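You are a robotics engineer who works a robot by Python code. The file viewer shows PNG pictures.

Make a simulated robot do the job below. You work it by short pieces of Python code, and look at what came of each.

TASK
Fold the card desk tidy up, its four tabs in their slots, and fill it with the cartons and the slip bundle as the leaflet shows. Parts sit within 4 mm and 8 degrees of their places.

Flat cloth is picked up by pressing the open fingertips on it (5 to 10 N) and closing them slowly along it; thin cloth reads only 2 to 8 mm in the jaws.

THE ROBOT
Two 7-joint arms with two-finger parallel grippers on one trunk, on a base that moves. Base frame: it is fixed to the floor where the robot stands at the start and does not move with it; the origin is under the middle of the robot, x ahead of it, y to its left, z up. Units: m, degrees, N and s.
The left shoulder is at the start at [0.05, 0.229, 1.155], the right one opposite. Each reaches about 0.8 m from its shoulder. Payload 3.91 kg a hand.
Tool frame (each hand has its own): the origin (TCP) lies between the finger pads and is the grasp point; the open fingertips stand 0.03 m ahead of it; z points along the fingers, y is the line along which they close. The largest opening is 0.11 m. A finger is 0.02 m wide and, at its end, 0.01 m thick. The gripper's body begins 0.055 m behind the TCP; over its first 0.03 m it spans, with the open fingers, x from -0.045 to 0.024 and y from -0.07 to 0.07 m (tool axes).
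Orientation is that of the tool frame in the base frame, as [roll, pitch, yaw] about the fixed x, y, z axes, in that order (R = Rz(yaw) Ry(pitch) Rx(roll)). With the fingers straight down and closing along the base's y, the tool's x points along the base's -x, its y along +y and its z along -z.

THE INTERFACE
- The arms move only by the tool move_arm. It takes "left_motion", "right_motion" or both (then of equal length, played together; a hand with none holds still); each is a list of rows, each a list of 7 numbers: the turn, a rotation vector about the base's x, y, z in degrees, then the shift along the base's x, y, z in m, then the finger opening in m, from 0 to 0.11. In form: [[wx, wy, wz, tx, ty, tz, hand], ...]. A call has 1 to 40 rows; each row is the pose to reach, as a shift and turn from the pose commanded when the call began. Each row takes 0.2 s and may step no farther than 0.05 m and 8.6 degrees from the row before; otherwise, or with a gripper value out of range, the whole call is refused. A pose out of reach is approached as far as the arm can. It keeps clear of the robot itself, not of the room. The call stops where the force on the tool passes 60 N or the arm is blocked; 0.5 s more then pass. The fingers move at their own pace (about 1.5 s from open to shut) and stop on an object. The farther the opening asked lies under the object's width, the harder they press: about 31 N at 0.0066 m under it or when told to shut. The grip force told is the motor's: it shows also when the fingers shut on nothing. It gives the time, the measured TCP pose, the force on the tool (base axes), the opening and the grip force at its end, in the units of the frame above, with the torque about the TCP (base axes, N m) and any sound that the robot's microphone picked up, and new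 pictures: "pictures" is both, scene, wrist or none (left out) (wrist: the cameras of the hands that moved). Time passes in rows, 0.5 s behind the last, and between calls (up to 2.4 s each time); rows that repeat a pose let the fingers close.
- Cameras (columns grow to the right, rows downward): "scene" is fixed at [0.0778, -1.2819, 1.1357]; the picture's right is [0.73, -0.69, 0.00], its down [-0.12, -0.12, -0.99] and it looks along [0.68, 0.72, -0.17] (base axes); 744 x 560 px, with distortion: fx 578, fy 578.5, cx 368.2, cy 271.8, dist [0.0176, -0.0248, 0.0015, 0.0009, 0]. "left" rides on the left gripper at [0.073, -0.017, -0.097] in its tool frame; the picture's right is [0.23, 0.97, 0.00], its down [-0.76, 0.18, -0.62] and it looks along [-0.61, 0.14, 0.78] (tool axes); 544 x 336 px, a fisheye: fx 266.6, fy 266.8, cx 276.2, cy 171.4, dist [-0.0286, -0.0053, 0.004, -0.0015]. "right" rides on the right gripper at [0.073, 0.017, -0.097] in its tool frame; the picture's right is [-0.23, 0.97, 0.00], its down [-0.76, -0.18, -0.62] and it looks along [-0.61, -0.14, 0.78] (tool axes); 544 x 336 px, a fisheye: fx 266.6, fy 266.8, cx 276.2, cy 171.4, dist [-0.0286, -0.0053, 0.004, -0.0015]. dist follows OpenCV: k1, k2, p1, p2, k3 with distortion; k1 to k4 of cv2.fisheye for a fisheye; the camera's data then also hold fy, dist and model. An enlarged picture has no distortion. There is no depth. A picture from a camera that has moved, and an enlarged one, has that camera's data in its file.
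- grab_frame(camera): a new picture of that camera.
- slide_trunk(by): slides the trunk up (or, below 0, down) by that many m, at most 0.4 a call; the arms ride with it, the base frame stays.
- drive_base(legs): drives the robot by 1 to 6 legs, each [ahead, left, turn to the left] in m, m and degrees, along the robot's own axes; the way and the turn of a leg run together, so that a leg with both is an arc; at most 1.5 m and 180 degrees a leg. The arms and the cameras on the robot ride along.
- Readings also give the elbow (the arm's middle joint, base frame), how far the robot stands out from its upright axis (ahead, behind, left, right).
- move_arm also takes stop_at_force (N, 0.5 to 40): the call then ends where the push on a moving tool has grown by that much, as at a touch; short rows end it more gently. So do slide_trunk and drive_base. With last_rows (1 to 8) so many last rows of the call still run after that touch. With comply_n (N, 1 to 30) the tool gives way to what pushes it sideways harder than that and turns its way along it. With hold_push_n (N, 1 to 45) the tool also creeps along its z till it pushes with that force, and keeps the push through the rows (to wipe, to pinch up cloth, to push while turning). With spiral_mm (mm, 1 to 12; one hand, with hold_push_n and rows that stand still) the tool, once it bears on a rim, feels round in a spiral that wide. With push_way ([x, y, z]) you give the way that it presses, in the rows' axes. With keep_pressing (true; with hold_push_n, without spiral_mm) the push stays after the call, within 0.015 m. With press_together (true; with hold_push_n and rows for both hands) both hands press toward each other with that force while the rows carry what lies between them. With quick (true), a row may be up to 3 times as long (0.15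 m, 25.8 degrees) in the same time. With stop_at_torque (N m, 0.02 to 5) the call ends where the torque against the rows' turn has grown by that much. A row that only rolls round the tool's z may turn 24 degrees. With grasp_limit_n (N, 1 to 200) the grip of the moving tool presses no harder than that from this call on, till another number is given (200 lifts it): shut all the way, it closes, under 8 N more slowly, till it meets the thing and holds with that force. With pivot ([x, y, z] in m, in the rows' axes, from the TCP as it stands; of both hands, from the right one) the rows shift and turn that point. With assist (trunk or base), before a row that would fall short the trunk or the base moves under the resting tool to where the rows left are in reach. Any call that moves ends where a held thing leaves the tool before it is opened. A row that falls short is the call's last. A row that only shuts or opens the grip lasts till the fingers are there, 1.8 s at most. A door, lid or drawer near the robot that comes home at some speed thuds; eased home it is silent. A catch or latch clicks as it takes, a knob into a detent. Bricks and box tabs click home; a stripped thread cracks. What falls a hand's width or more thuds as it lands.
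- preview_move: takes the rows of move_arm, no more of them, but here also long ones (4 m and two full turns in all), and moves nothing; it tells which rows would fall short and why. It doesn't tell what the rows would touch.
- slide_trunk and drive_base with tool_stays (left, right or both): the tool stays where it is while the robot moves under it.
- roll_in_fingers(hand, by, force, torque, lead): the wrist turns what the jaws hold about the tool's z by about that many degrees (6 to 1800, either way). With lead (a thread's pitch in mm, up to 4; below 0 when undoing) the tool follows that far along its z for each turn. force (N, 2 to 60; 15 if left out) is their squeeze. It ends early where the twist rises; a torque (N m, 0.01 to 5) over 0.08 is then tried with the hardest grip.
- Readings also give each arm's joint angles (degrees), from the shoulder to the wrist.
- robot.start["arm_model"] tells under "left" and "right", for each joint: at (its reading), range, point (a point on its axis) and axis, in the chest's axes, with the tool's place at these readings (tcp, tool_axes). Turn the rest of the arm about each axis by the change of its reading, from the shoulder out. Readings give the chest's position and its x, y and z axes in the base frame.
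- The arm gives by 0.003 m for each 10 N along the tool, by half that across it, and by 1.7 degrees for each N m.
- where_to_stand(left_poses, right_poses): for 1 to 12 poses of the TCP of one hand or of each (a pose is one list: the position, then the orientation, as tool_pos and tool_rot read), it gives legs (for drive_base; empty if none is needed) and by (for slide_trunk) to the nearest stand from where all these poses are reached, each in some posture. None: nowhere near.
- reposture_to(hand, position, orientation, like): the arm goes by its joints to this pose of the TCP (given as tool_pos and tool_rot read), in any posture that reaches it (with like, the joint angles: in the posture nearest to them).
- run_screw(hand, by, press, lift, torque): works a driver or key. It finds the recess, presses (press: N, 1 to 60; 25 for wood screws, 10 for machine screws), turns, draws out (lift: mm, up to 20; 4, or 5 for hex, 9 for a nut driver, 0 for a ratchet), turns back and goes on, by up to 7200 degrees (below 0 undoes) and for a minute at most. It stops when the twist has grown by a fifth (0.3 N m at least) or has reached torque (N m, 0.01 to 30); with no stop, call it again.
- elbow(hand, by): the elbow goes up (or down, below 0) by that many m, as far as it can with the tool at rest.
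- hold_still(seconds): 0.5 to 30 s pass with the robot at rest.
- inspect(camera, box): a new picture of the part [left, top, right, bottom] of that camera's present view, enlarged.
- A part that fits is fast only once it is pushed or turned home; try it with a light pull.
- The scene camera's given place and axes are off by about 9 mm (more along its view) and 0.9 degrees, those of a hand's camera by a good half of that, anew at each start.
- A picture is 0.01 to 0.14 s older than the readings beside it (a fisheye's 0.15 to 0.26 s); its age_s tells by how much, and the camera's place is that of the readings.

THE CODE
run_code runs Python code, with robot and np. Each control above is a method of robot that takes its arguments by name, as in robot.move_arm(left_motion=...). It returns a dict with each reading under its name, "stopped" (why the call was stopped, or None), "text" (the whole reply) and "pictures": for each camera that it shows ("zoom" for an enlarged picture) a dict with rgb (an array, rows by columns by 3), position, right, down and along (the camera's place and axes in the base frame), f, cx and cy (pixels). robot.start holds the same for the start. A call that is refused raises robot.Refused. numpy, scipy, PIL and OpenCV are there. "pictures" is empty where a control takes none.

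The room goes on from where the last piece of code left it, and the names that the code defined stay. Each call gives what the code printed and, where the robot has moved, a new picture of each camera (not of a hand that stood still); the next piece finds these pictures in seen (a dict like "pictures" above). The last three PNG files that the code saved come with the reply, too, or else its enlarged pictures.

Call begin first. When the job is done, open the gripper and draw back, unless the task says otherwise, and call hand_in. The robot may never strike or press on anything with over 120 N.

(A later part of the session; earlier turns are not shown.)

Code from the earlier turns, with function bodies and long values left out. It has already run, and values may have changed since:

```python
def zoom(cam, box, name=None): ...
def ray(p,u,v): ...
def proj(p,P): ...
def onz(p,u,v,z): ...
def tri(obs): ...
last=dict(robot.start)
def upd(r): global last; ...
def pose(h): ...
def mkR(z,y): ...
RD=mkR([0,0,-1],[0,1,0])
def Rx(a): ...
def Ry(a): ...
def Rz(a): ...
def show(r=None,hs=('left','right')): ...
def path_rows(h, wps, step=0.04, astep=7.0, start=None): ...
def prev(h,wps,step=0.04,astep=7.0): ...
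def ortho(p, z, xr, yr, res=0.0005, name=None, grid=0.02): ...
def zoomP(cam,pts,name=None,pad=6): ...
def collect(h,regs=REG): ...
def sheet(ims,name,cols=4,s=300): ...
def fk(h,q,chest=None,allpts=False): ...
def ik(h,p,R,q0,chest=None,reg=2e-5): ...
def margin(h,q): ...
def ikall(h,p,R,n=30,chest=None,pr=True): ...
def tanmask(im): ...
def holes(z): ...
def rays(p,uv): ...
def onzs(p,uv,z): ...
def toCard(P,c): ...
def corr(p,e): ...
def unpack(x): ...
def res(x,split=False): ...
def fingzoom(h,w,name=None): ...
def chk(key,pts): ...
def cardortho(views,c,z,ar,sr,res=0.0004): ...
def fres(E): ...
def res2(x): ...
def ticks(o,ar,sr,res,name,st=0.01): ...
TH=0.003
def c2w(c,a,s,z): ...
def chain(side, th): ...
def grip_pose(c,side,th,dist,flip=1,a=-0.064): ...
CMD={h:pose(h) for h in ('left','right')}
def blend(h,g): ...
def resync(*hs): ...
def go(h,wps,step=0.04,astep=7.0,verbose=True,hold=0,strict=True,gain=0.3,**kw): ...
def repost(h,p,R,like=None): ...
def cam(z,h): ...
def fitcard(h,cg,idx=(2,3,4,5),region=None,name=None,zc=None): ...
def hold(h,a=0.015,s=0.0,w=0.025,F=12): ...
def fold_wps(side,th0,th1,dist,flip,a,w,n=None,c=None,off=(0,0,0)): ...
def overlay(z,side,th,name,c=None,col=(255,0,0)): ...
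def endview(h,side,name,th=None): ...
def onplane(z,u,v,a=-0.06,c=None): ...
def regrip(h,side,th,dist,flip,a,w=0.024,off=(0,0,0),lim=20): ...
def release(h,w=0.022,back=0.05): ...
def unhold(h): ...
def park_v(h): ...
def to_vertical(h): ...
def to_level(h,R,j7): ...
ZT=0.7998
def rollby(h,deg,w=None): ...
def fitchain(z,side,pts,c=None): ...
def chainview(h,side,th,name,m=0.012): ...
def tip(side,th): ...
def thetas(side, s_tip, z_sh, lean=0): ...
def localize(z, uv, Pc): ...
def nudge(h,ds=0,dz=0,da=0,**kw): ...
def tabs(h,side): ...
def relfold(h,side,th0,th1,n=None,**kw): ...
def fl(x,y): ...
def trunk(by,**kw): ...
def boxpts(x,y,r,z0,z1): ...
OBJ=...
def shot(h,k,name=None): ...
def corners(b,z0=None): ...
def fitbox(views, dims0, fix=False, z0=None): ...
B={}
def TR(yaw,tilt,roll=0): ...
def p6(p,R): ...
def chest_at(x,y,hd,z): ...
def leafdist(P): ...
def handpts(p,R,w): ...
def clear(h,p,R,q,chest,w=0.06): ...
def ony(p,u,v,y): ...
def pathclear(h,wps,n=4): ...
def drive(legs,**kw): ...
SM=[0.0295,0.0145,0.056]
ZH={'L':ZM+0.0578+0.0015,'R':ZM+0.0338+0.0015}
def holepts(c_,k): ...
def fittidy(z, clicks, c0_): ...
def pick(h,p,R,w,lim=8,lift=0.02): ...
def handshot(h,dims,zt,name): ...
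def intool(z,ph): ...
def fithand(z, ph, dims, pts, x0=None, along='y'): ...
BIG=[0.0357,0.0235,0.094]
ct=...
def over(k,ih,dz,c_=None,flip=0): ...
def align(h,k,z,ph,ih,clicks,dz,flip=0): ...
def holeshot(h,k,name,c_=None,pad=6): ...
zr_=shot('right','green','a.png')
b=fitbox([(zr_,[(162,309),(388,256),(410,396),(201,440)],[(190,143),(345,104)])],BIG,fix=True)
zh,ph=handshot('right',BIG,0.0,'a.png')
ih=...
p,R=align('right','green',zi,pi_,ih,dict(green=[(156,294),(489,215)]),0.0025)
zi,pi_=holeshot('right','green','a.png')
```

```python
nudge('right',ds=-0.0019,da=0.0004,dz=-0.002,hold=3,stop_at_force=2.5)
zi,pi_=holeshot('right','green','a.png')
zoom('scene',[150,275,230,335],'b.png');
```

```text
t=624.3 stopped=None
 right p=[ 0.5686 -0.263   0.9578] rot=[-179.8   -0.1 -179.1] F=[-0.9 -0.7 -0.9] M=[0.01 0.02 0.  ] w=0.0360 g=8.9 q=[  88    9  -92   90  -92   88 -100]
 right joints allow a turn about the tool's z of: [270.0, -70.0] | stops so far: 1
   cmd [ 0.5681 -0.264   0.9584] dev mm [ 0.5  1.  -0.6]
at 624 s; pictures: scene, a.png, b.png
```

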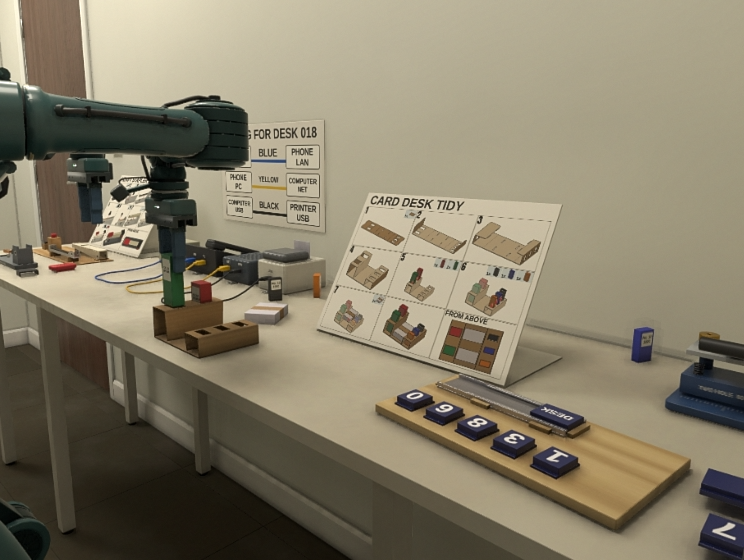

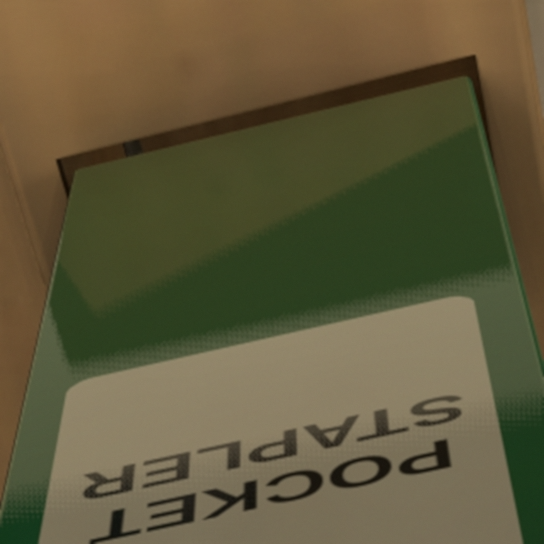

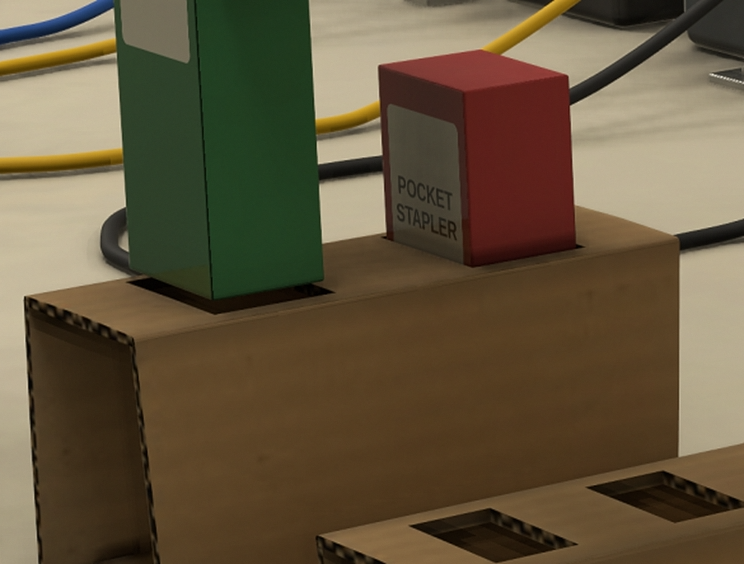

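```python
def insert(h,ih,ds=0,da=0,wopen=0.05,up=0.06):
    zend=ZT+TH+ih[2]
    r=nudge(h,ds=ds,da=da,dz=-0.010,step=0.001,stop_at_force=2.5)
    if r['stopped']: return False
    r=nudge(h,dz=zend+0.005-CMD[h][0][2],step=0.003,stop_at_force=2.5,hold=1)
    if r['stopped']: return False
    r=nudge(h,dz=-0.010,step=0.0007,stop_at_force=2.5)
    print('end height error mm',round((pose(h)[0][2]-zend)*1000,1))
    if r['stopped'] and abs(pose(h)[0][2]-zend)<0.003:
        go(h,(None,None,wopen),hold=2,verbose=False)
        go(h,(CMD[h][0]+[0,0,up],None,None),step=0.01,hold=2,verbose=False); return True
    return False
print(insert('right',ih,ds=-0.0004))
zoom('scene',[145,275,265,365],'b.png');
```

```text
t=626.8 stopped=None
 right p=[ 0.5679 -0.264   0.9485] rot=[-179.8   -0.1 -179.1] F=[-0.1  0.  -0.8] M=[0.   0.   0.01] w=0.0360 g=8.9 q=[  87    9  -93   90  -92   87 -100]
 right joints allow a turn about the tool's z of: [270.0, -70.0] | stops so far: 1
   cmd [ 0.5681 -0.2644  0.9484] dev mm [-0.2  0.4  0.1]
t=630.2 stopped=None
 right p=[ 0.5674 -0.2641  0.9044] rot=[-179.8   -0.2 -179.1] F=[-0.4 -0.5  0.2] M=[-0.01  0.    0.  ] w=0.0360 g=8.1 q=[  83    9  -96   88  -96   83 -100]
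 right joints allow a turn about the tool's z of: [280.0, -70.0] | stops so far: 1
   cmd [ 0.5681 -0.2644  0.9041] dev mm [-0.7  0.3  0.3]
t=633.2 stopped=stopped in row 13 (right hand): the force on the tool changed by as much as was asked; the commanded pose now lies on the row's line, as far along as the tool got
 right p=[ 0.5678 -0.2646  0.897 ] rot=[-179.8   -0.1 -179.1] F=[-0.2 -0.7  0.9] M=[ 0.03 -0.02  0.01] w=0.0360 g=8.5 q=[  83    9  -96   88  -97   83 -101]
 right joints allow a turn about the tool's z of: [290.0, -70.0] | stops so far: 1 | stopped in row 13 (right hand): the force on the tool changed by as much as was asked; the commanded pose now lies on the row's line, as far along as the tool got
   cmd [ 0.5678 -0.2646  0.897 ] dev mm [0. 0. 0.]
end height error mm -2.1
True
at 636 s; pictures: scene, right, b.png
```

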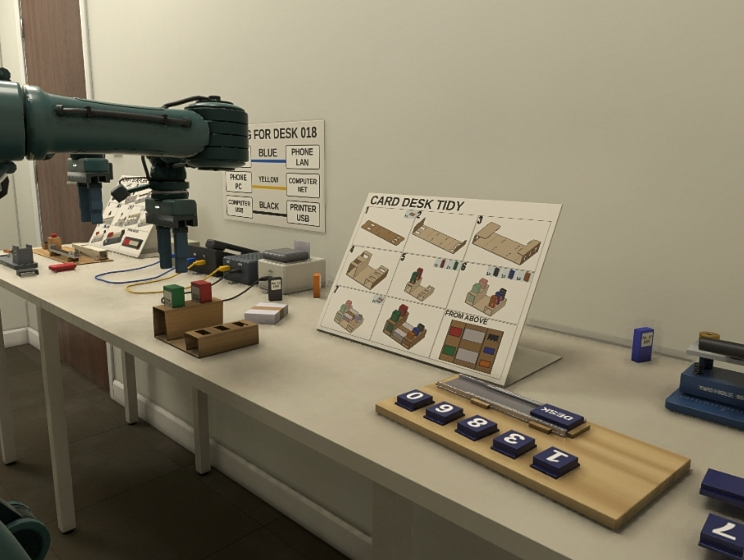

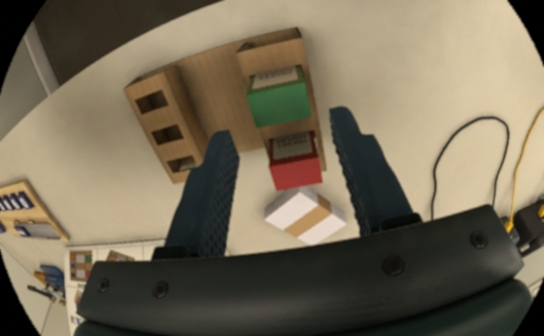

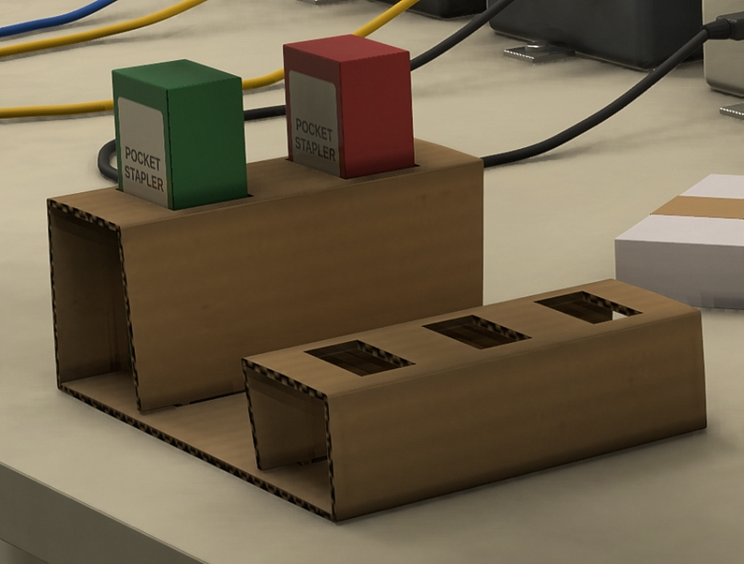

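```python
go('right',[([0.56,-0.33,1.02],RD,0.05),([0.48,-0.56,1.05],RD,0.05)],verbose=False)
drive([[0.135,0,0]])
b=B['black']; Rp=Rz(b[2]+90)*RD
go('left',[([0.76,-0.12,1.03],Rz(30)*RD,0.05),([b[0],b[1],0.98],Rp,0.05)],hold=3)
OBJ['black']=(b[0],b[1],0.022,0.86)
zr_=shot('left','black','a.png')
print(proj(zr_,corners(b)).round().tolist())
```

```text
None [0.2745, -0.298, 0.3] [0.2788, -0.2979, 1.1684] [0.428, 0.295, 0.578, 0.573] ['stops so far: 1']
t=643.3 stopped=None
 left p=[ 0.8723 -0.1475  0.9805] rot=[ 179.9    0.3 -106.6] F=[-0.6  0.2  0.2] M=[0.03 0.02 0.  ] w=0.0496 g=0.0 q=[ 87  20 -84  59 -95  93 -68]
 left joints allow a turn about the tool's z of: [100.0, -240.0] | stops so far: 1
   cmd [ 0.8728 -0.1478  0.9801] dev mm [-0.5  0.3  0.4]
[[144.0, 217.0], [361.0, 269.0], [389.0, 158.0], [165.0, 102.0], [116.0, 366.0], [376.0, 426.0], [410.0, 299.0], [140.0, 234.0]]
at 643 s; pictures: scene, right, left, a.png
```

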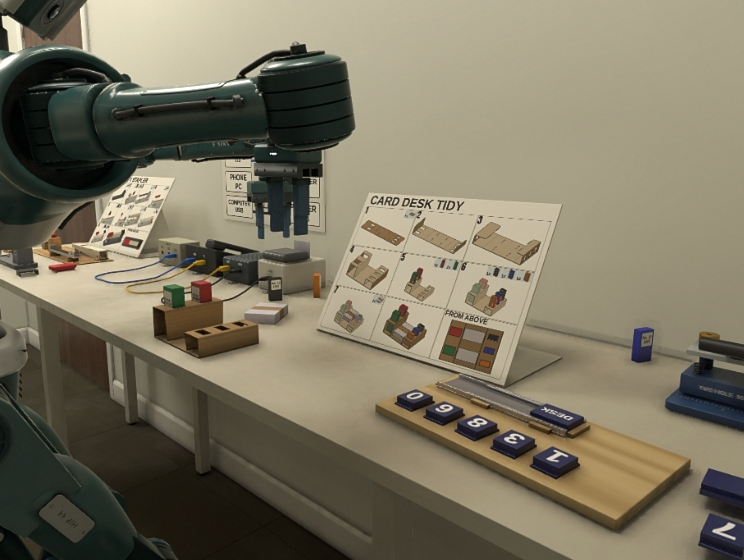

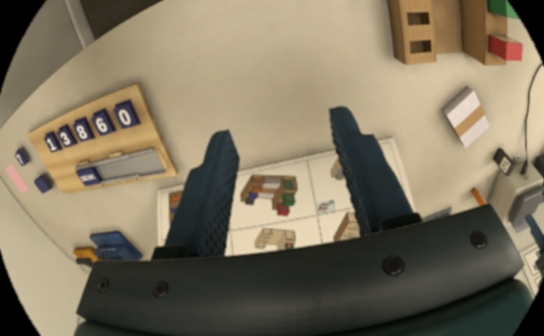

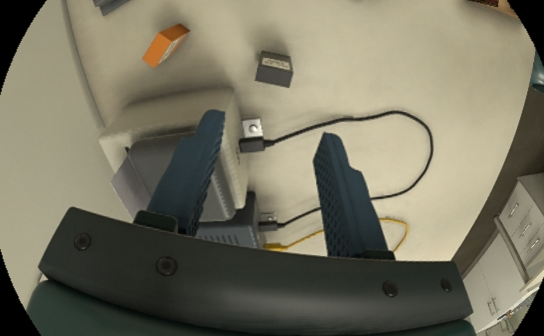

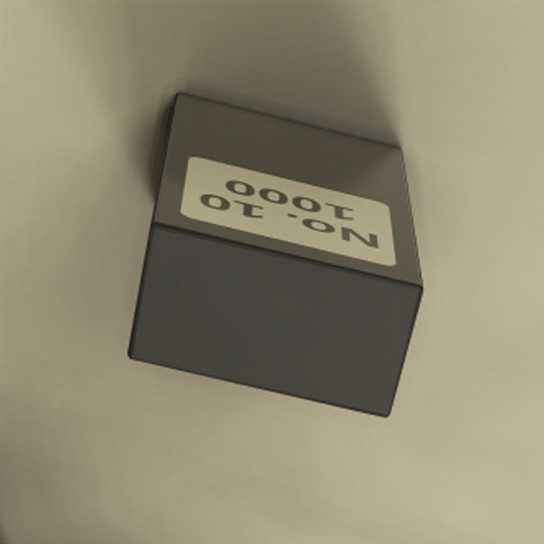

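```python
b=fitbox([(zr_,[(153,222),(424,286),(389,418),(127,358)],[(177,92),(402,148)])],SM,fix=True)
pick('left',[b[0],b[1],0.868],Rz(b[2]+90)*RD,0.045)
zh,ph=handshot('left',SM,0.012,'a.png')
```

```text
box xy [ 0.8715 -0.149 ] yaw -16.6 dims [29.5 14.5 56. ] rms 0.17
t=651.3 stopped=None
 left p=[ 0.871  -0.1483  0.8672] rot=[-179.8    0.  -106.7] F=[-0.3  0.1  0.7] M=[-0.01 -0.03  0.01] w=0.0295 g=5.4 q=[ 77  18 -87  54 -99  82 -70]
 left joints allow a turn about the tool's z of: [100.0, -240.0] | stops so far: 1
   cmd [ 0.8712 -0.1487  0.8676] dev mm [-0.2  0.4 -0.4]
t=653.0 stopped=None
 left p=[ 0.8711 -0.1493  0.8886] rot=[-180.     0.1 -106.6] F=[-0.2  0.4 -0.1] M=[-0.02 -0.03  0.  ] w=0.0295 g=4.9 q=[ 79  19 -86  56 -99  84 -70]
 left joints allow a turn about the tool's z of: [100.0, -240.0] | stops so far: 1
   cmd [ 0.8712 -0.1489  0.8879] dev mm [-0.1 -0.4  0.7]
at 653 s; pictures: scene, left, a.png
```

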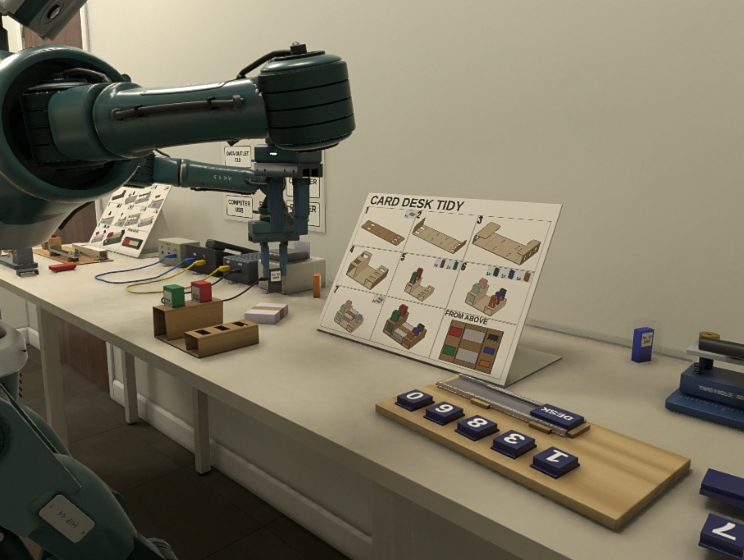

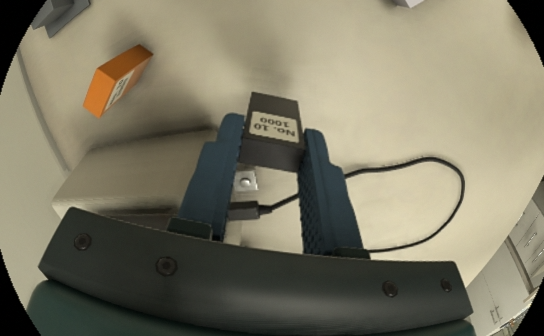

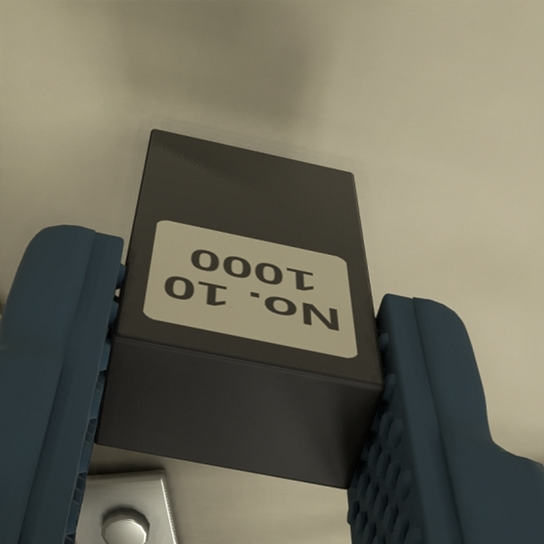

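```python
SM=[0.0293,0.0145,0.056]
ih=fithand(zh,ph,SM,[((1,-1,1),(152,128)),((1,1,1),(354,173)),((1,-1,0),(114,335)),((1,1,0),(385,387)),((-1,-1,0),(96,443)),((-1,1,0),(349,489))])
go('left',[([0.871,-0.149,0.96],None,None),([0.80,-0.2,1.0],Rz(20)*RD,None)],step=0.02,verbose=False)
go('right',[([0.62,-0.68,1.06],RD,0.05)],verbose=False)
drive([[-0.12,0,0]])
ct[1]=-0.3215
p,R=over('black',ih,0.006)
go('left',[(np.r_[p[:2],1.0],R,None)],step=0.02,astep=6,verbose=False)
go('left',(p,R,None),step=0.01,hold=4)
zi=cam(zoomP('left',np.vstack([holepts(ct,'black'),holepts(ct,'blue')]),'a.png',pad=6),'left'); pi_=pose('left')
print(proj(zi,holepts(ct,'black')).round().tolist(),proj(zi,holepts(ct,'blue')).round().tolist())
zoom('scene',[195,295,275,355],'b.png');
```

```text
bottom centre in tool [-2.1  0.7 68.4] tilt [-0.1 -0.1 -0.2] rms 0.11
None [0.1554, -0.2955, 0.2] [0.1551, -0.2986, 1.1676] [0.571, 0.295, 0.399, 0.599] ['stops so far: 1']
t=663.7 stopped=None
 left p=[ 0.6306 -0.3795  0.9119] rot=[-179.8    0.1 -179.1] F=[ 0.1  0.6 -0.5] M=[ 0.02 -0.05  0.01] w=0.0295 g=5.2 q=[  82   -3  -90   67  -98   86 -109]
 left joints allow a turn about the tool's z of: [60.0, -300.0] | stops so far: 1
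   cmd [ 0.6317 -0.3799  0.9113] dev mm [-1.1  0.4  0.6]
[[313.0, 523.0], [346.0, 411.0], [104.0, 358.0], [84.0, 476.0]] [[393.0, 252.0], [437.0, 106.0], [160.0, 35.0], [133.0, 190.0]]
at 664 s; pictures: scene, right, left, a.png, b.png
```

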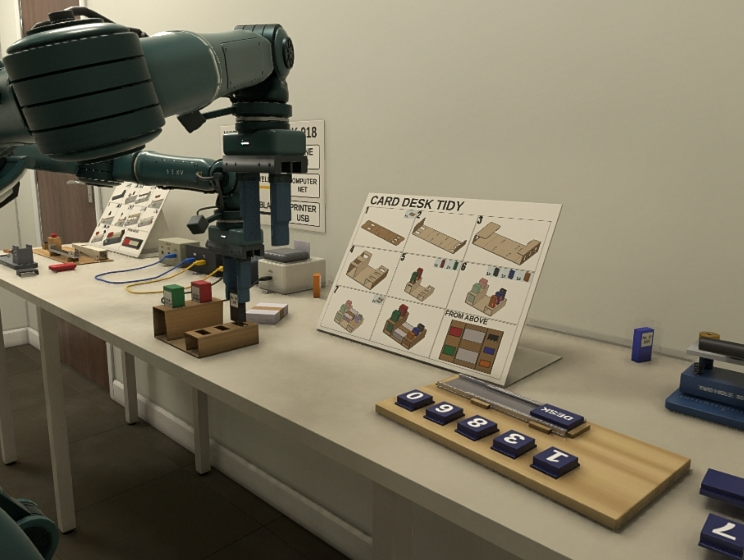

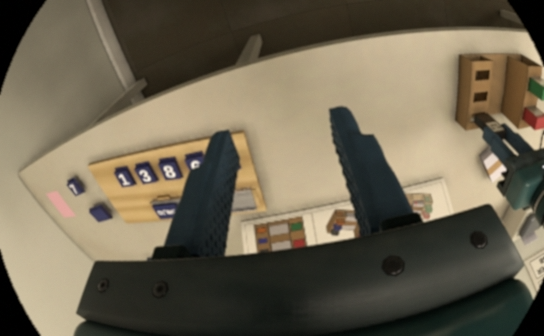

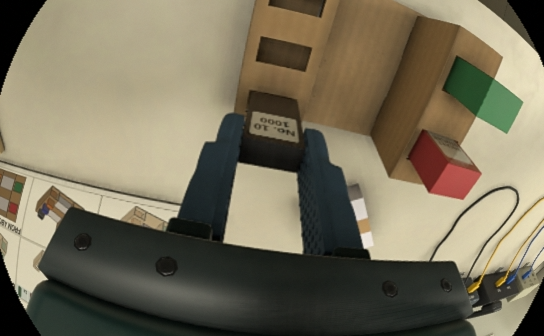

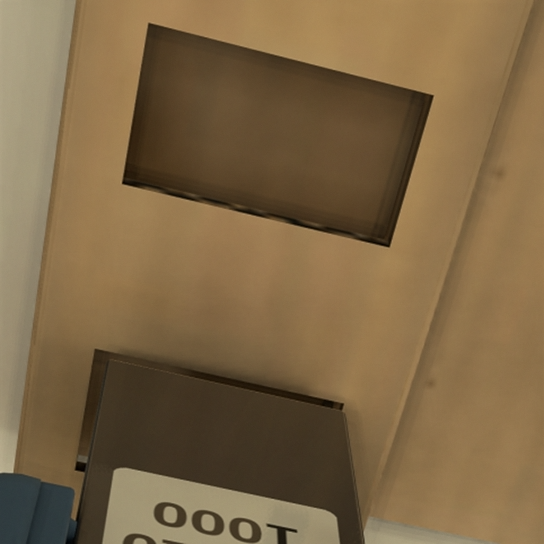

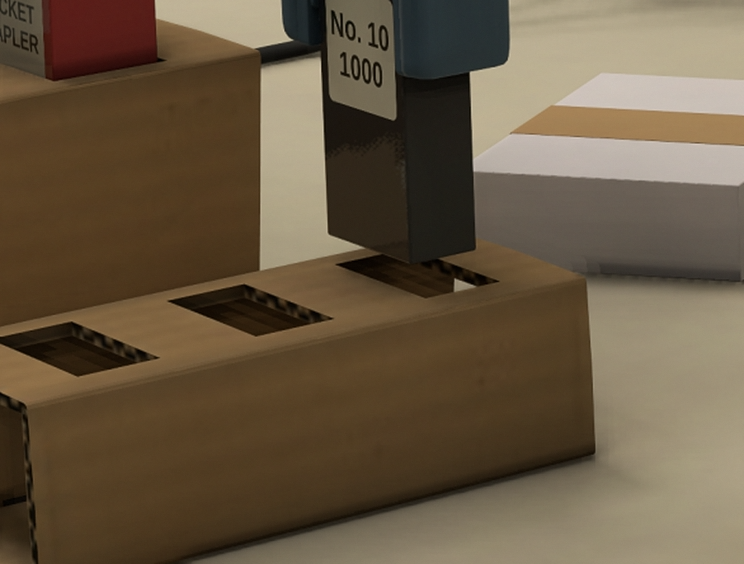

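```python
def edgealign(z,sd,hole,box,hgt,gap=0.001):
    H=np.array([onz(z,u,v,ZH[sd]) for u,v in hole]); Bx=np.array([onz(z,u,v,ZH[sd]+hgt) for u,v in box])
    Hc,Bc=toCard(H,ct),toCard(Bx,ct); d=Hc.mean(0)+[gap,0]-Bc.mean(0)
    ang=lambda P: np.degrees(np.arctan2(*(P[1]-P[0])))
    print('da,ds mm',(d*1000).round(1),'widths',np.linalg.norm(Hc[1]-Hc[0]).round(4),np.linalg.norm(Bc[1]-Bc[0]).round(4),'yaw diff',round(ang(Bc)-ang(Hc),1)); return d
d=edgealign(zi,'R',[(95,349),(344,403)],[(109,360),(344,413)],0.0055)
nudge('left',da=d[0],ds=d[1],dz=-0.0035,hold=3,stop_at_force=2.5)
zi,pi_=holeshot('left','black','a.png')
zoom('scene',[195,295,275,355],'b.png');
```

```text
da,ds mm [ 2.1 -0.7] widths 0.0322 0.0296 yaw diff 0.5
t=665.5 stopped=None
 left p=[ 0.6332 -0.3804  0.9074] rot=[ 179.7   -0.4 -179.2] F=[ 0.7 -0.3 -0.5] M=[-0.04 -0.03 -0.02] w=0.0295 g=4.9 q=[  81   -4  -91   65  -98   86 -110]
 left joints allow a turn about the tool's z of: [60.0, -290.0] | stops so far: 1
   cmd [ 0.6338 -0.3805  0.9078] dev mm [-0.6  0.1 -0.4]
at 666 s; pictures: scene, left, a.png, b.png
```

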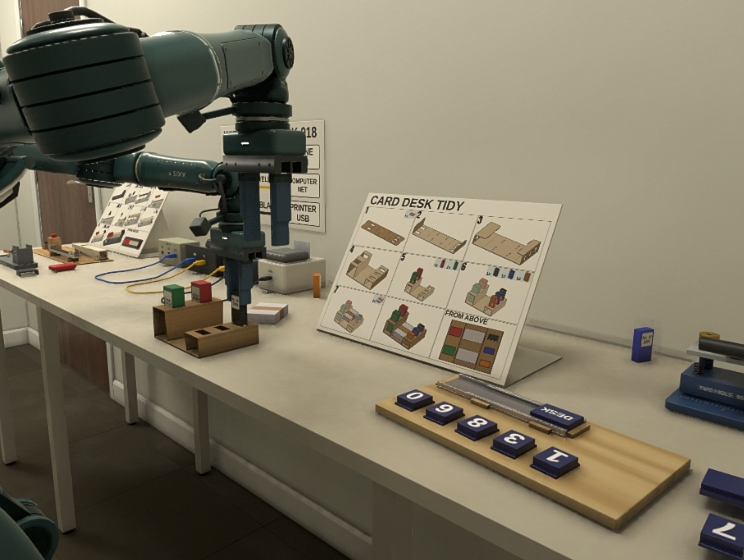

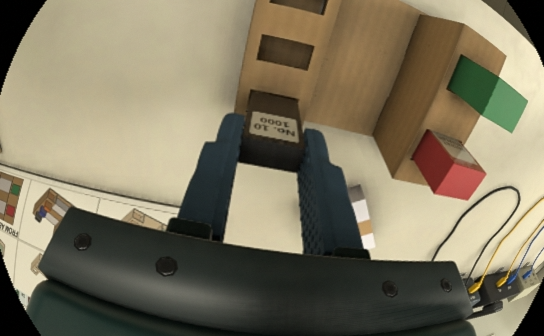

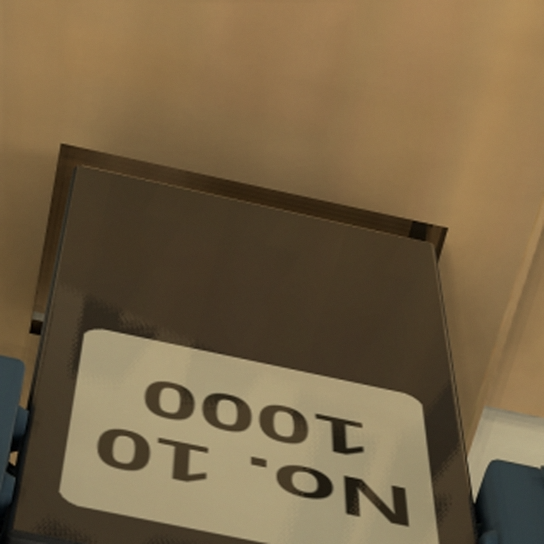

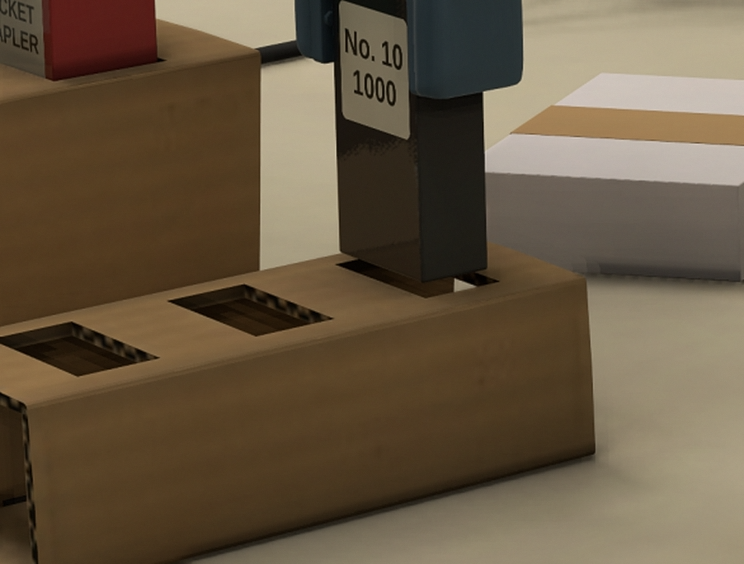

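```python
d=edgealign(zi,'R',[(61,143),(448,228)],[(77,165),(433,242)],0.0023)
print(insert('left',ih,da=d[0],ds=d[1],wopen=0.042,up=0.08))
zoom('scene',[150,275,270,365],'b.png');
```

```text
da,ds mm [ 0.4 -0.1] widths 0.0322 0.0294 yaw diff -0.1
t=668.1 stopped=None
 left p=[ 0.6341 -0.3806  0.8971] rot=[ 179.7   -0.3 -179.3] F=[ 0.6  0.9 -0.3] M=[0.01 0.03 0.  ] w=0.0295 g=4.8 q=[  80   -4  -91   64  -98   86 -111]
 left joints allow a turn about the tool's z of: [60.0, -290.0] | stops so far: 1
   cmd [ 0.6343 -0.3806  0.8978] dev mm [-0.2  0.  -0.7]
t=670.0 stopped=None
 left p=[ 0.635  -0.3812  0.8769] rot=[ 179.7   -0.4 -179.2] F=[-0.2 -0.9  0.2] M=[0.   0.02 0.  ] w=0.0295 g=5.2 q=[  78   -5  -93   62  -99   84 -112]
 left joints allow a turn about the tool's z of: [60.0, -290.0] | stops so far: 1
   cmd [ 0.6343 -0.3806  0.8762] dev mm [ 0.7 -0.6  0.7]
t=672.7 stopped=stopped in row 11 (left hand): the force on the tool changed by as much as was asked; the commanded pose now lies on the row's line, as far along as the tool got
 left p=[ 0.6349 -0.3801  0.8708] rot=[ 179.7   -0.3 -179.2] F=[0.3 0.1 0.5] M=[-0.02 -0.01 -0.03] w=0.0295 g=4.2 q=[  78   -5  -93   62 -100   83 -111]
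 left joints allow a turn about the tool's z of: [60.0, -290.0] | stops so far: 1 | stopped in row 11 (left hand): the force on the tool changed by as much as was asked; the commanded pose now lies on the row's line, as far along as the tool got
   cmd [ 0.6349 -0.3801  0.8708] dev mm [0. 0. 0.]
end height error mm -0.4
True
at 676 s; pictures: scene, left, b.png
```

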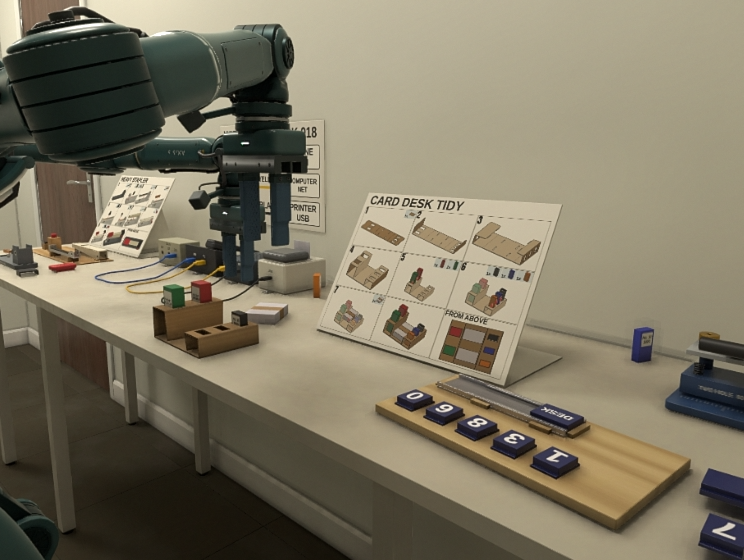

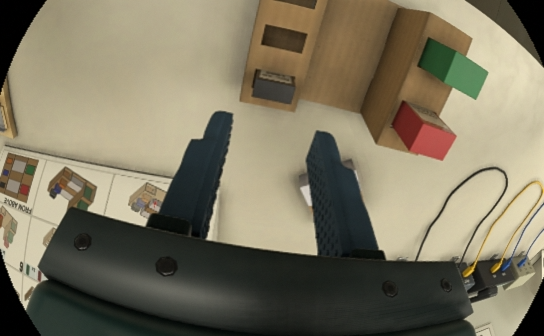

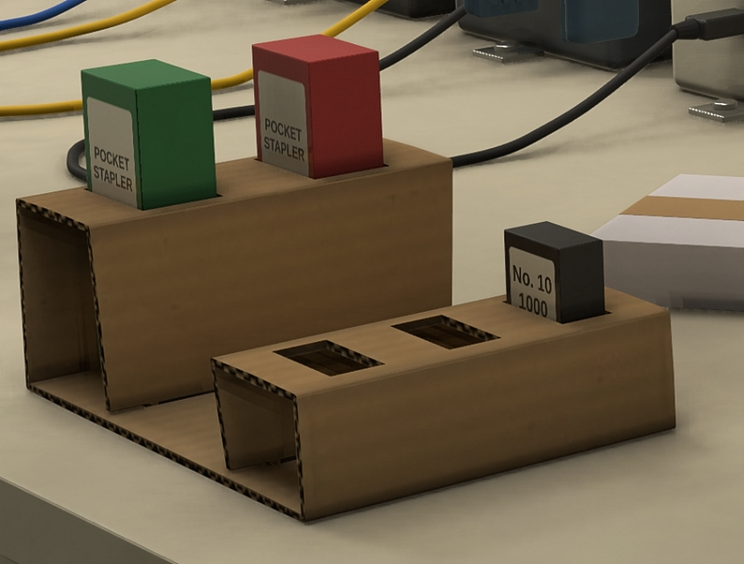

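```python
go('left',[([0.62,-0.36,1.03],RD,0.05),([0.50,-0.06,1.06],RD,0.05)],verbose=False)
drive([[0.125,0,0],[0,-0.14,0]])
wp=[([0.72,-0.90,1.06],TR(0,10),0.01),([0.86,-0.97,1.04],TR(0,20),0.01)]
pathclear('right',wp); prev('right',wp)
```

```text
None [0.2796, -0.4393, 0.4] [0.2798, -0.4375, 1.1664] [0.39, 0.295, 0.56, 0.599] ['stops so far: 1']
min fore,wrist,hand,low,wall [0.201 0.154 0.109 0.209 0.232] ik 0.0321
right hand would fall short: row 7, 8 (row 7: joint 7 at its end (1 is at the shoulder); short by 0.038 m and 2.0 degrees; another posture of the arm reaches the last pose; with assist the robot looks for a place from which the rows are in reach)
at 681 s; pictures: scene, right, left
```

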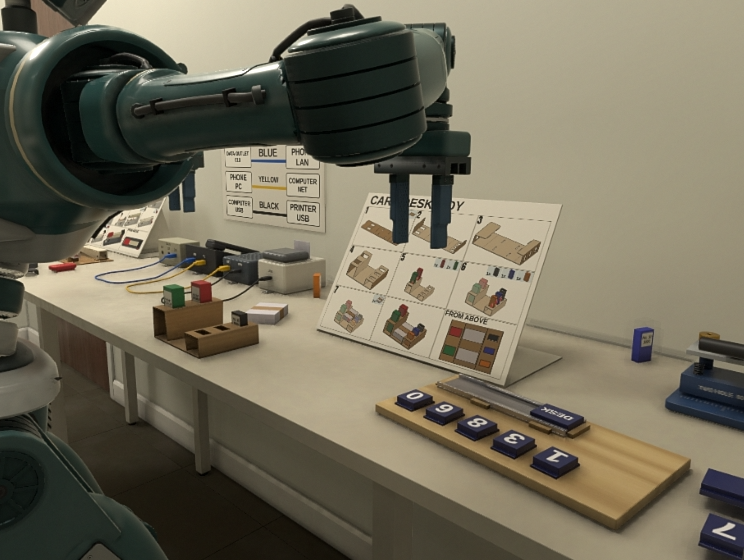

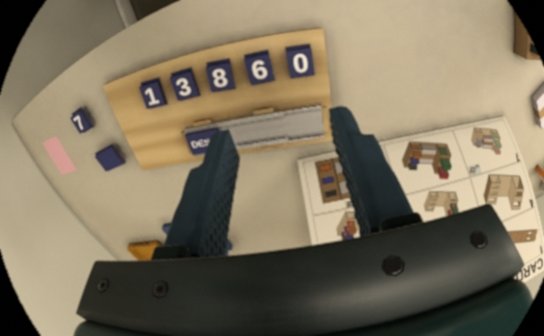

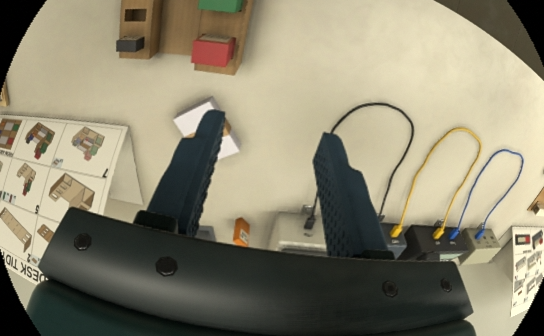

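```python
go('right',[([0.68,-0.86,1.07],TR(0,10),0.05)],verbose=False)
rollby('right',180)
wp=[([0.78,-0.95,1.05],TR(0,40,180),0.05),([0.92,-1.0,1.02],TR(5,60,180),0.05)]
pathclear('right',wp); r=prev('right',wp)
if 'every row' in r['text']: go('right',wp,step=0.03,hold=3)
```

```text
[ 86.  85. -70. 110. -89.  96.  26.]
min fore,wrist,hand,low,wall [0.221 0.161 0.123 0.197 0.161] ik 0.0
every row is in reach
t=690.8 stopped=None
 right p=[ 0.9197 -0.999   1.0194] rot=[-179.8  -59.7    4.8] F=[-0.4  0.  -0.3] M=[ 0.02  0.01 -0.01] w=0.0496 g=0.0 q=[ 68  67 -68  58 -73  31 -30]
 right joints allow a turn about the tool's z of: [240.0, -140.0] | stops so far: 1
   cmd [ 0.9199 -0.9997  1.0198] dev mm [-0.2  0.7 -0.4]
at 691 s; pictures: scene, right
```

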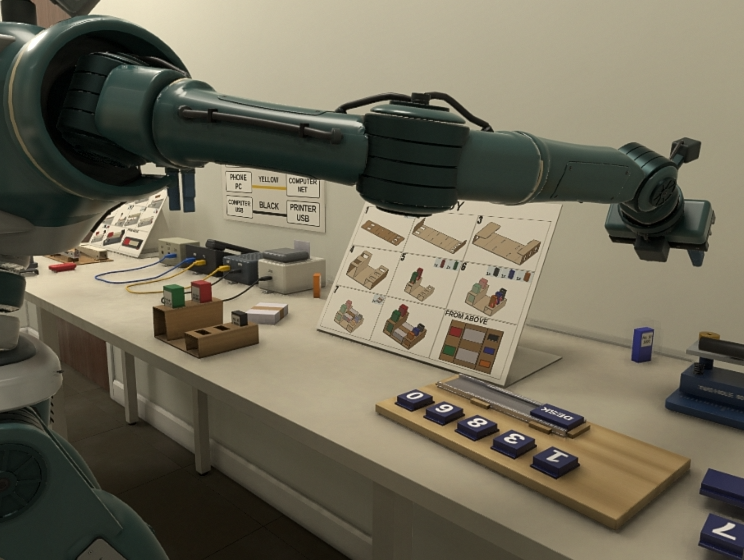

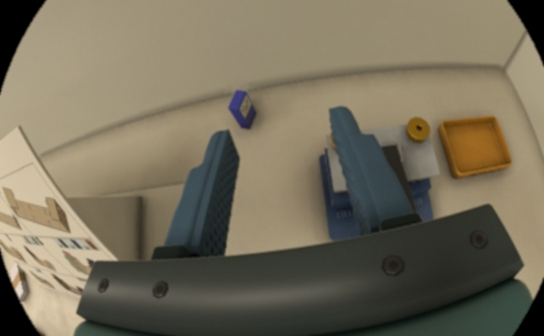

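```python
Rb=cam(seen['right'],'right')
zbl=cam(zoom('right',[215,82,270,137],'a.png'),'right')
print('blue',onz(Rb,247,127,ZT),'wall',onz(Rb,200,106,ZT),onz(Rb,300,80,ZT),onz(Rb,450,66,ZT))
print('punch base',onz(Rb,319,157,ZT),onz(Rb,330,240,ZT),onz(Rb,433,215,ZT))
print('leaflet top right',tri([(Rb,20,126),(seen['scene'],562,204)]),'foot',onz(Rb,187,183,ZT))
zoom('scene',[600,300,744,430],'b.png');
```

```text
blue [ 1.0758 -0.9149  0.7998] wall [ 1.1307 -0.8321  0.7998] [ 1.1491 -0.9988  0.7998] [ 1.1613 -1.2646  0.7998]
punch base [ 1.0162 -1.0136  0.7998] [ 0.9078 -1.0183  0.7998] [ 0.9223 -1.1547  0.7998]
leaflet top right (array([ 0.956 , -0.8159,  1.0726]), [0.0115, 0.0115]) foot [ 0.9985 -0.823   0.7998]
at 691 s; pictures: a.png, b.png
```

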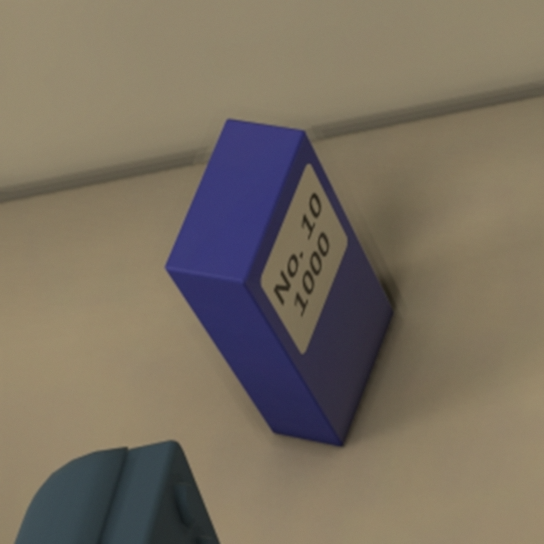

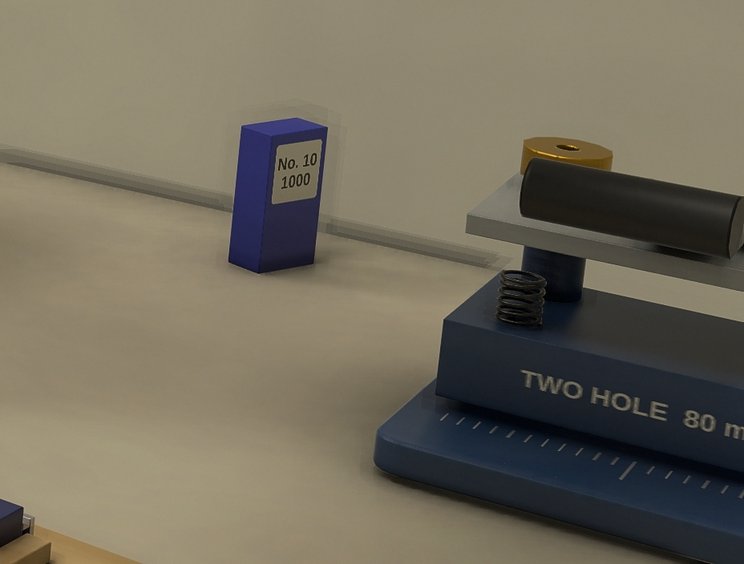

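```python
B['blue']=fitbox([(zbl,[(165,268),(245,281),(305,130),(228,119)],[(274,433),(343,446),(395,311)])],SM,fix=True)
b=B['blue']
def leafdist(P):
    o=np.array([0.787,-0.408,0.80]); u=np.array([0.145,0.006,0.268]); Lu=np.linalg.norm(u); u/=Lu; v=np.array([0.04,-1,0]); v/=np.linalg.norm(v); v-=u*(v@u)
    d=P-o; a=np.clip(d@u,0,Lu); b=np.clip(d@v,0,0.425); return np.linalg.norm(d-np.outer(a,u)-np.outer(b,v),axis=1)
pgb=np.array([b[0],b[1],0.842])
for yaw,t in ((b[2],60),(b[2],75),(b[2]+10,65),(b[2]+25,65)):
    R=TR(yaw,t,180)
    print('yaw %.0f tilt %d'%(yaw,t),robot.where_to_stand(right_poses=[p6(pgb,R)])['text'].replace('\n',' '))
    for st in ((0.30,-0.62,15,1.07),(0.30,-0.66,30,1.07),(0.30,-0.72,30,1.07)):
        ch=chest_at(*st); q,e=ik('right',pgb,R,[60,30,-70,40,-70,30,-30],ch)
        print('  ',st,q.round(),round(e,4),{k:(float(v) if k!='elbow' else v) for k,v in clear('right',pgb,R,q,ch,w=0.04).items()})
```

```text
box xy [ 1.0863 -0.9182] yaw -20.0 dims [29.3 14.5 56. ] rms 0.16
yaw -20 tilt 60 legs: [[0.0, -0.15, 0.0], [0.0, 0.0, 30.0]] by: -0.2
   (0.3, -0.62, 15, 1.07) [  66.   48.  -73.   63. -161.   50.   75.] 0.0001 {'fore': 0.0, 'wrist': 0.007, 'hand': 0.11, 'low': 0.019, 'wall': -0.011, 'elbow': array([ 0.66, -0.99,  0.99])}
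   (0.3, -0.66, 30, 1.07) [  58.   71.  -72.   80. -161.   56.   87.] 0.0001 {'fore': 0.004, 'wrist': 0.007, 'hand': 0.11, 'low': 0.019, 'wall': -0.011, 'elbow': array([ 0.69, -1.03,  1.01])}
   (0.3, -0.72, 30, 1.07) [  67.   64.  -81.   80. -161.   62.   91.] 0.0001 {'fore': 0.006, 'wrist': 0.007, 'hand': 0.11, 'low': 0.019, 'wall': -0.011, 'elbow': array([ 0.72, -1.06,  1.01])}
yaw -20 tilt 75 legs: [[0.0, -0.15, 0.0], [0.0, 0.0, 30.0]] by: -0.2
   (0.3, -0.62, 15, 1.07) [  96.   37. -144.   63. -161.   47.  128.] 0.0108 {'fore': -0.016, 'wrist': 0.008, 'hand': 0.085, 'low': 0.013, 'wall': -0.011, 'elbow': array([ 0.7 , -0.94,  1.08])}
   (0.3, -0.66, 30, 1.07) [ 103.   59. -144.   78. -161.   57.  123.] 0.024 {'fore': -0.014, 'wrist': 0.009, 'hand': 0.085, 'low': 0.013, 'wall': -0.011, 'elbow': array([ 0.73, -0.97,  1.09])}
   (0.3, -0.72, 30, 1.07) [ 101.   52. -144.   79. -161.   63.  128.] 0.0116 {'fore': -0.006, 'wrist': 0.008, 'hand': 0.085, 'low': 0.013, 'wall': -0.011, 'elbow': array([ 0.75, -1.  ,  1.09])}
yaw -10 tilt 65 legs: [[0.0, -0.15, 0.0], [0.0, 0.0, 30.0]] by: -0.2
   (0.3, -0.62, 15, 1.07) [  92.   50. -124.   66. -161.   33.  104.] 0.0024 {'fore': 0.019, 'wrist': 0.021, 'hand': 0.096, 'low': 0.02, 'wall': -0.007, 'elbow': array([ 0.67, -0.99,  1.06])}
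   (0.3, -0.66, 30, 1.07) [ 109.   68. -144.   82. -161.   40.  110.] 0.0112 {'fore': 0.019, 'wrist': 0.019, 'hand': 0.096, 'low': 0.02, 'wall': -0.007, 'elbow': array([ 0.71, -1.02,  1.1 ])}
   (0.3, -0.72, 30, 1.07) [ 107.   60. -144.   83. -161.   47.  117.] 0.0049 {'fore': 0.02, 'wrist': 0.02, 'hand': 0.096, 'low': 0.02, 'wall': -0.007, 'elbow': array([ 0.73, -1.04,  1.1 ])}
yaw 5 tilt 65 legs: [[0.0, -0.15, 0.0], [0.0, 0.0, 30.0]] by: -0.2
   (0.3, -0.62, 15, 1.07) [  43.   47.  -32.   64. -145.   29.   22.] 0.0 {'fore': 0.06, 'wrist': 0.061, 'hand': 0.095, 'low': 0.02, 'wall': -0.005, 'elbow': array([ 0.62, -1.  ,  0.92])}
   (0.3, -0.66, 30, 1.07) [  12.   46.   12.   81. -153.   40.   15.] 0.0 {'fore': 0.06, 'wrist': 0.061, 'hand': 0.095, 'low': 0.02, 'wall': -0.005, 'elbow': array([ 0.63, -1.  ,  0.87])}
   (0.3, -0.72, 30, 1.07) [  17.   51.   -5.   83. -161.   41.   35.] 0.0024 {'fore': 0.063, 'wrist': 0.063, 'hand': 0.095, 'low': 0.02, 'wall': -0.005, 'elbow': array([ 0.65, -1.06,  0.89])}
at 691 s; pictures: scene
```

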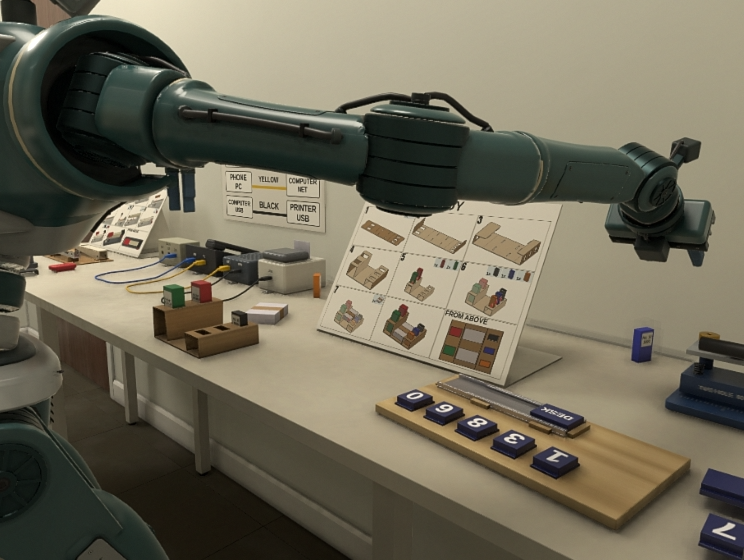

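```python
go('right',[([0.78,-0.96,1.05],TR(0,45,180),0.04),([0.62,-0.92,1.06],TR(-20,35,180),0.04)],step=0.03)
drive([[0.005,-0.08,0]])
drive([[0,0,21]])
trunk(-0.06)
show()
```

```text
t=693.5 stopped=None
 right p=[ 0.6214 -0.9193  1.0595] rot=[179.9 -35.1 -19.9] F=[-0.5 -0.9 -1.1] M=[0.01 0.01 0.02] w=0.0406 g=0.1 q=[  77  114  -73  131 -106   63   44]
 right joints allow a turn about the tool's z of: [130.0, -220.0] | stops so far: 1
   cmd [ 0.6204 -0.9198  1.0598] dev mm [ 1.   0.5 -0.3]
None [0.2839, -0.5159, 0.4] [0.2857, -0.5175, 1.1808] [0.39, 0.295, 0.561, 0.58] ['stops so far: 1']
None [0.2815, -0.518, 21.9] [0.2856, -0.5174, 1.1808] [0.389, 0.295, 0.561, 0.58] ['stops so far: 1']
None [0.2837, -0.5178, 1.1222] [-0.341, 0.162] [0.389, 0.295, 0.561, 0.58]
t=698.1 stopped=None
 left p=[ 0.518  -0.1704  1.0021] rot=[-179.6    0.2 -158.6] F=[-0.1 -0.3  0.6] M=[ 0.02 -0.02 -0.01] w=0.0494 g=0.1 q=[  88   63  -73  128  -81  102 -114]
 right p=[ 0.777  -0.8434  1.0006] rot=[179.8 -35.    1.4] F=[-0.1  0.4  0.2] M=[-0.01  0.03 -0.01] w=0.0406 g=0.0 q=[  77  114  -73  131 -106   63   44]
 stops so far: 1
at 698 s; pictures: scene, right, left
```

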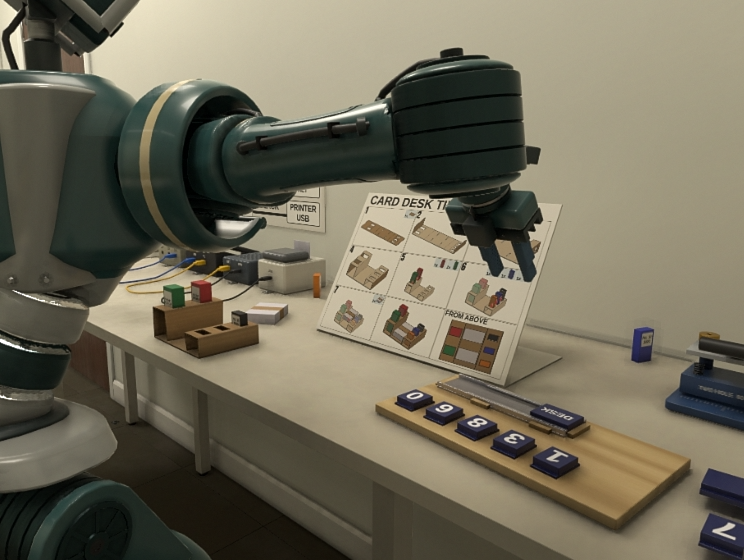

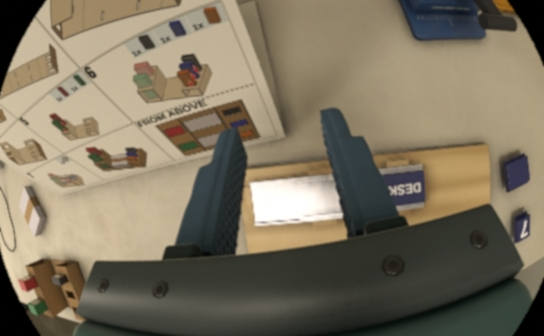

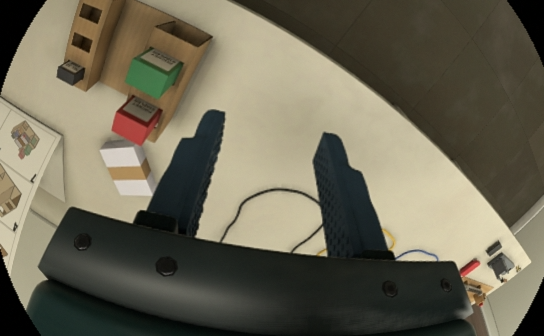

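```python
Rg=TR(-3,60,180); pgb=np.array([b[0],b[1],0.840])
def boxdist(P,lo,hi): return np.linalg.norm(np.maximum(0,np.maximum(np.array(lo)-P,P-np.array(hi))),axis=1).min()
wp=[([0.80,-0.96,1.0],TR(0,45,180),0.04),([0.92,-0.97,0.98],Rg,0.04),([1.0,-0.945,0.93],Rg,0.04),([1.04,-0.922,0.88],Rg,0.04)]
pathclear('right',wp+[(pgb,Rg,0.04)])
print('punch',[round(boxdist(handpts(np.array(p),R,w),[0.9,-1.16,0.8],[1.03,-1.012,0.89]),3) for p,R,w in wp+[(pgb,Rg,0.04)]])
r=prev('right',wp+[(pgb,Rg,0.04)])
if 'every row' in r['text']:
    go('right',wp[:3],step=0.02,astep=5,hold=2); print(last['right_elbow'])
    J=fk('right',last['right_joint angles'],allpts=True); print(clear('right',*pose('right'),last['right_joint angles'],None,0.04))
```

```text
min fore,wrist,hand,low,wall [ 0.029  0.033  0.036  0.017 -0.004] ik 0.0
punch [np.float64(0.121), np.float64(0.067), np.float64(0.029), np.float64(0.024), np.float64(0.028)]
every row is in reach
t=702.8 stopped=None
 right p=[ 1.0013 -0.9465  0.9289] rot=[-179.9  -60.1   -2.6] F=[ 0.3 -0.2 -0.7] M=[0.02 0.   0.  ] w=0.0406 g=0.1 q=[  80   89  -97   82 -136   20   55]
 right joints allow a turn about the tool's z of: [110.0, -230.0] | stops so far: 1
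   cmd [ 1.0004 -0.9455  0.9297] dev mm [ 0.9 -1.  -0.8]
[0.556, -0.9934, 1.112]
{'fore': np.float64(0.084), 'wrist': np.float64(0.063), 'hand': np.float64(0.042), 'low': np.float64(0.105), 'wall': np.float64(0.081), 'elbow': array([ 0.55, -0.99,  1.11])}
at 703 s; pictures: scene, right
```

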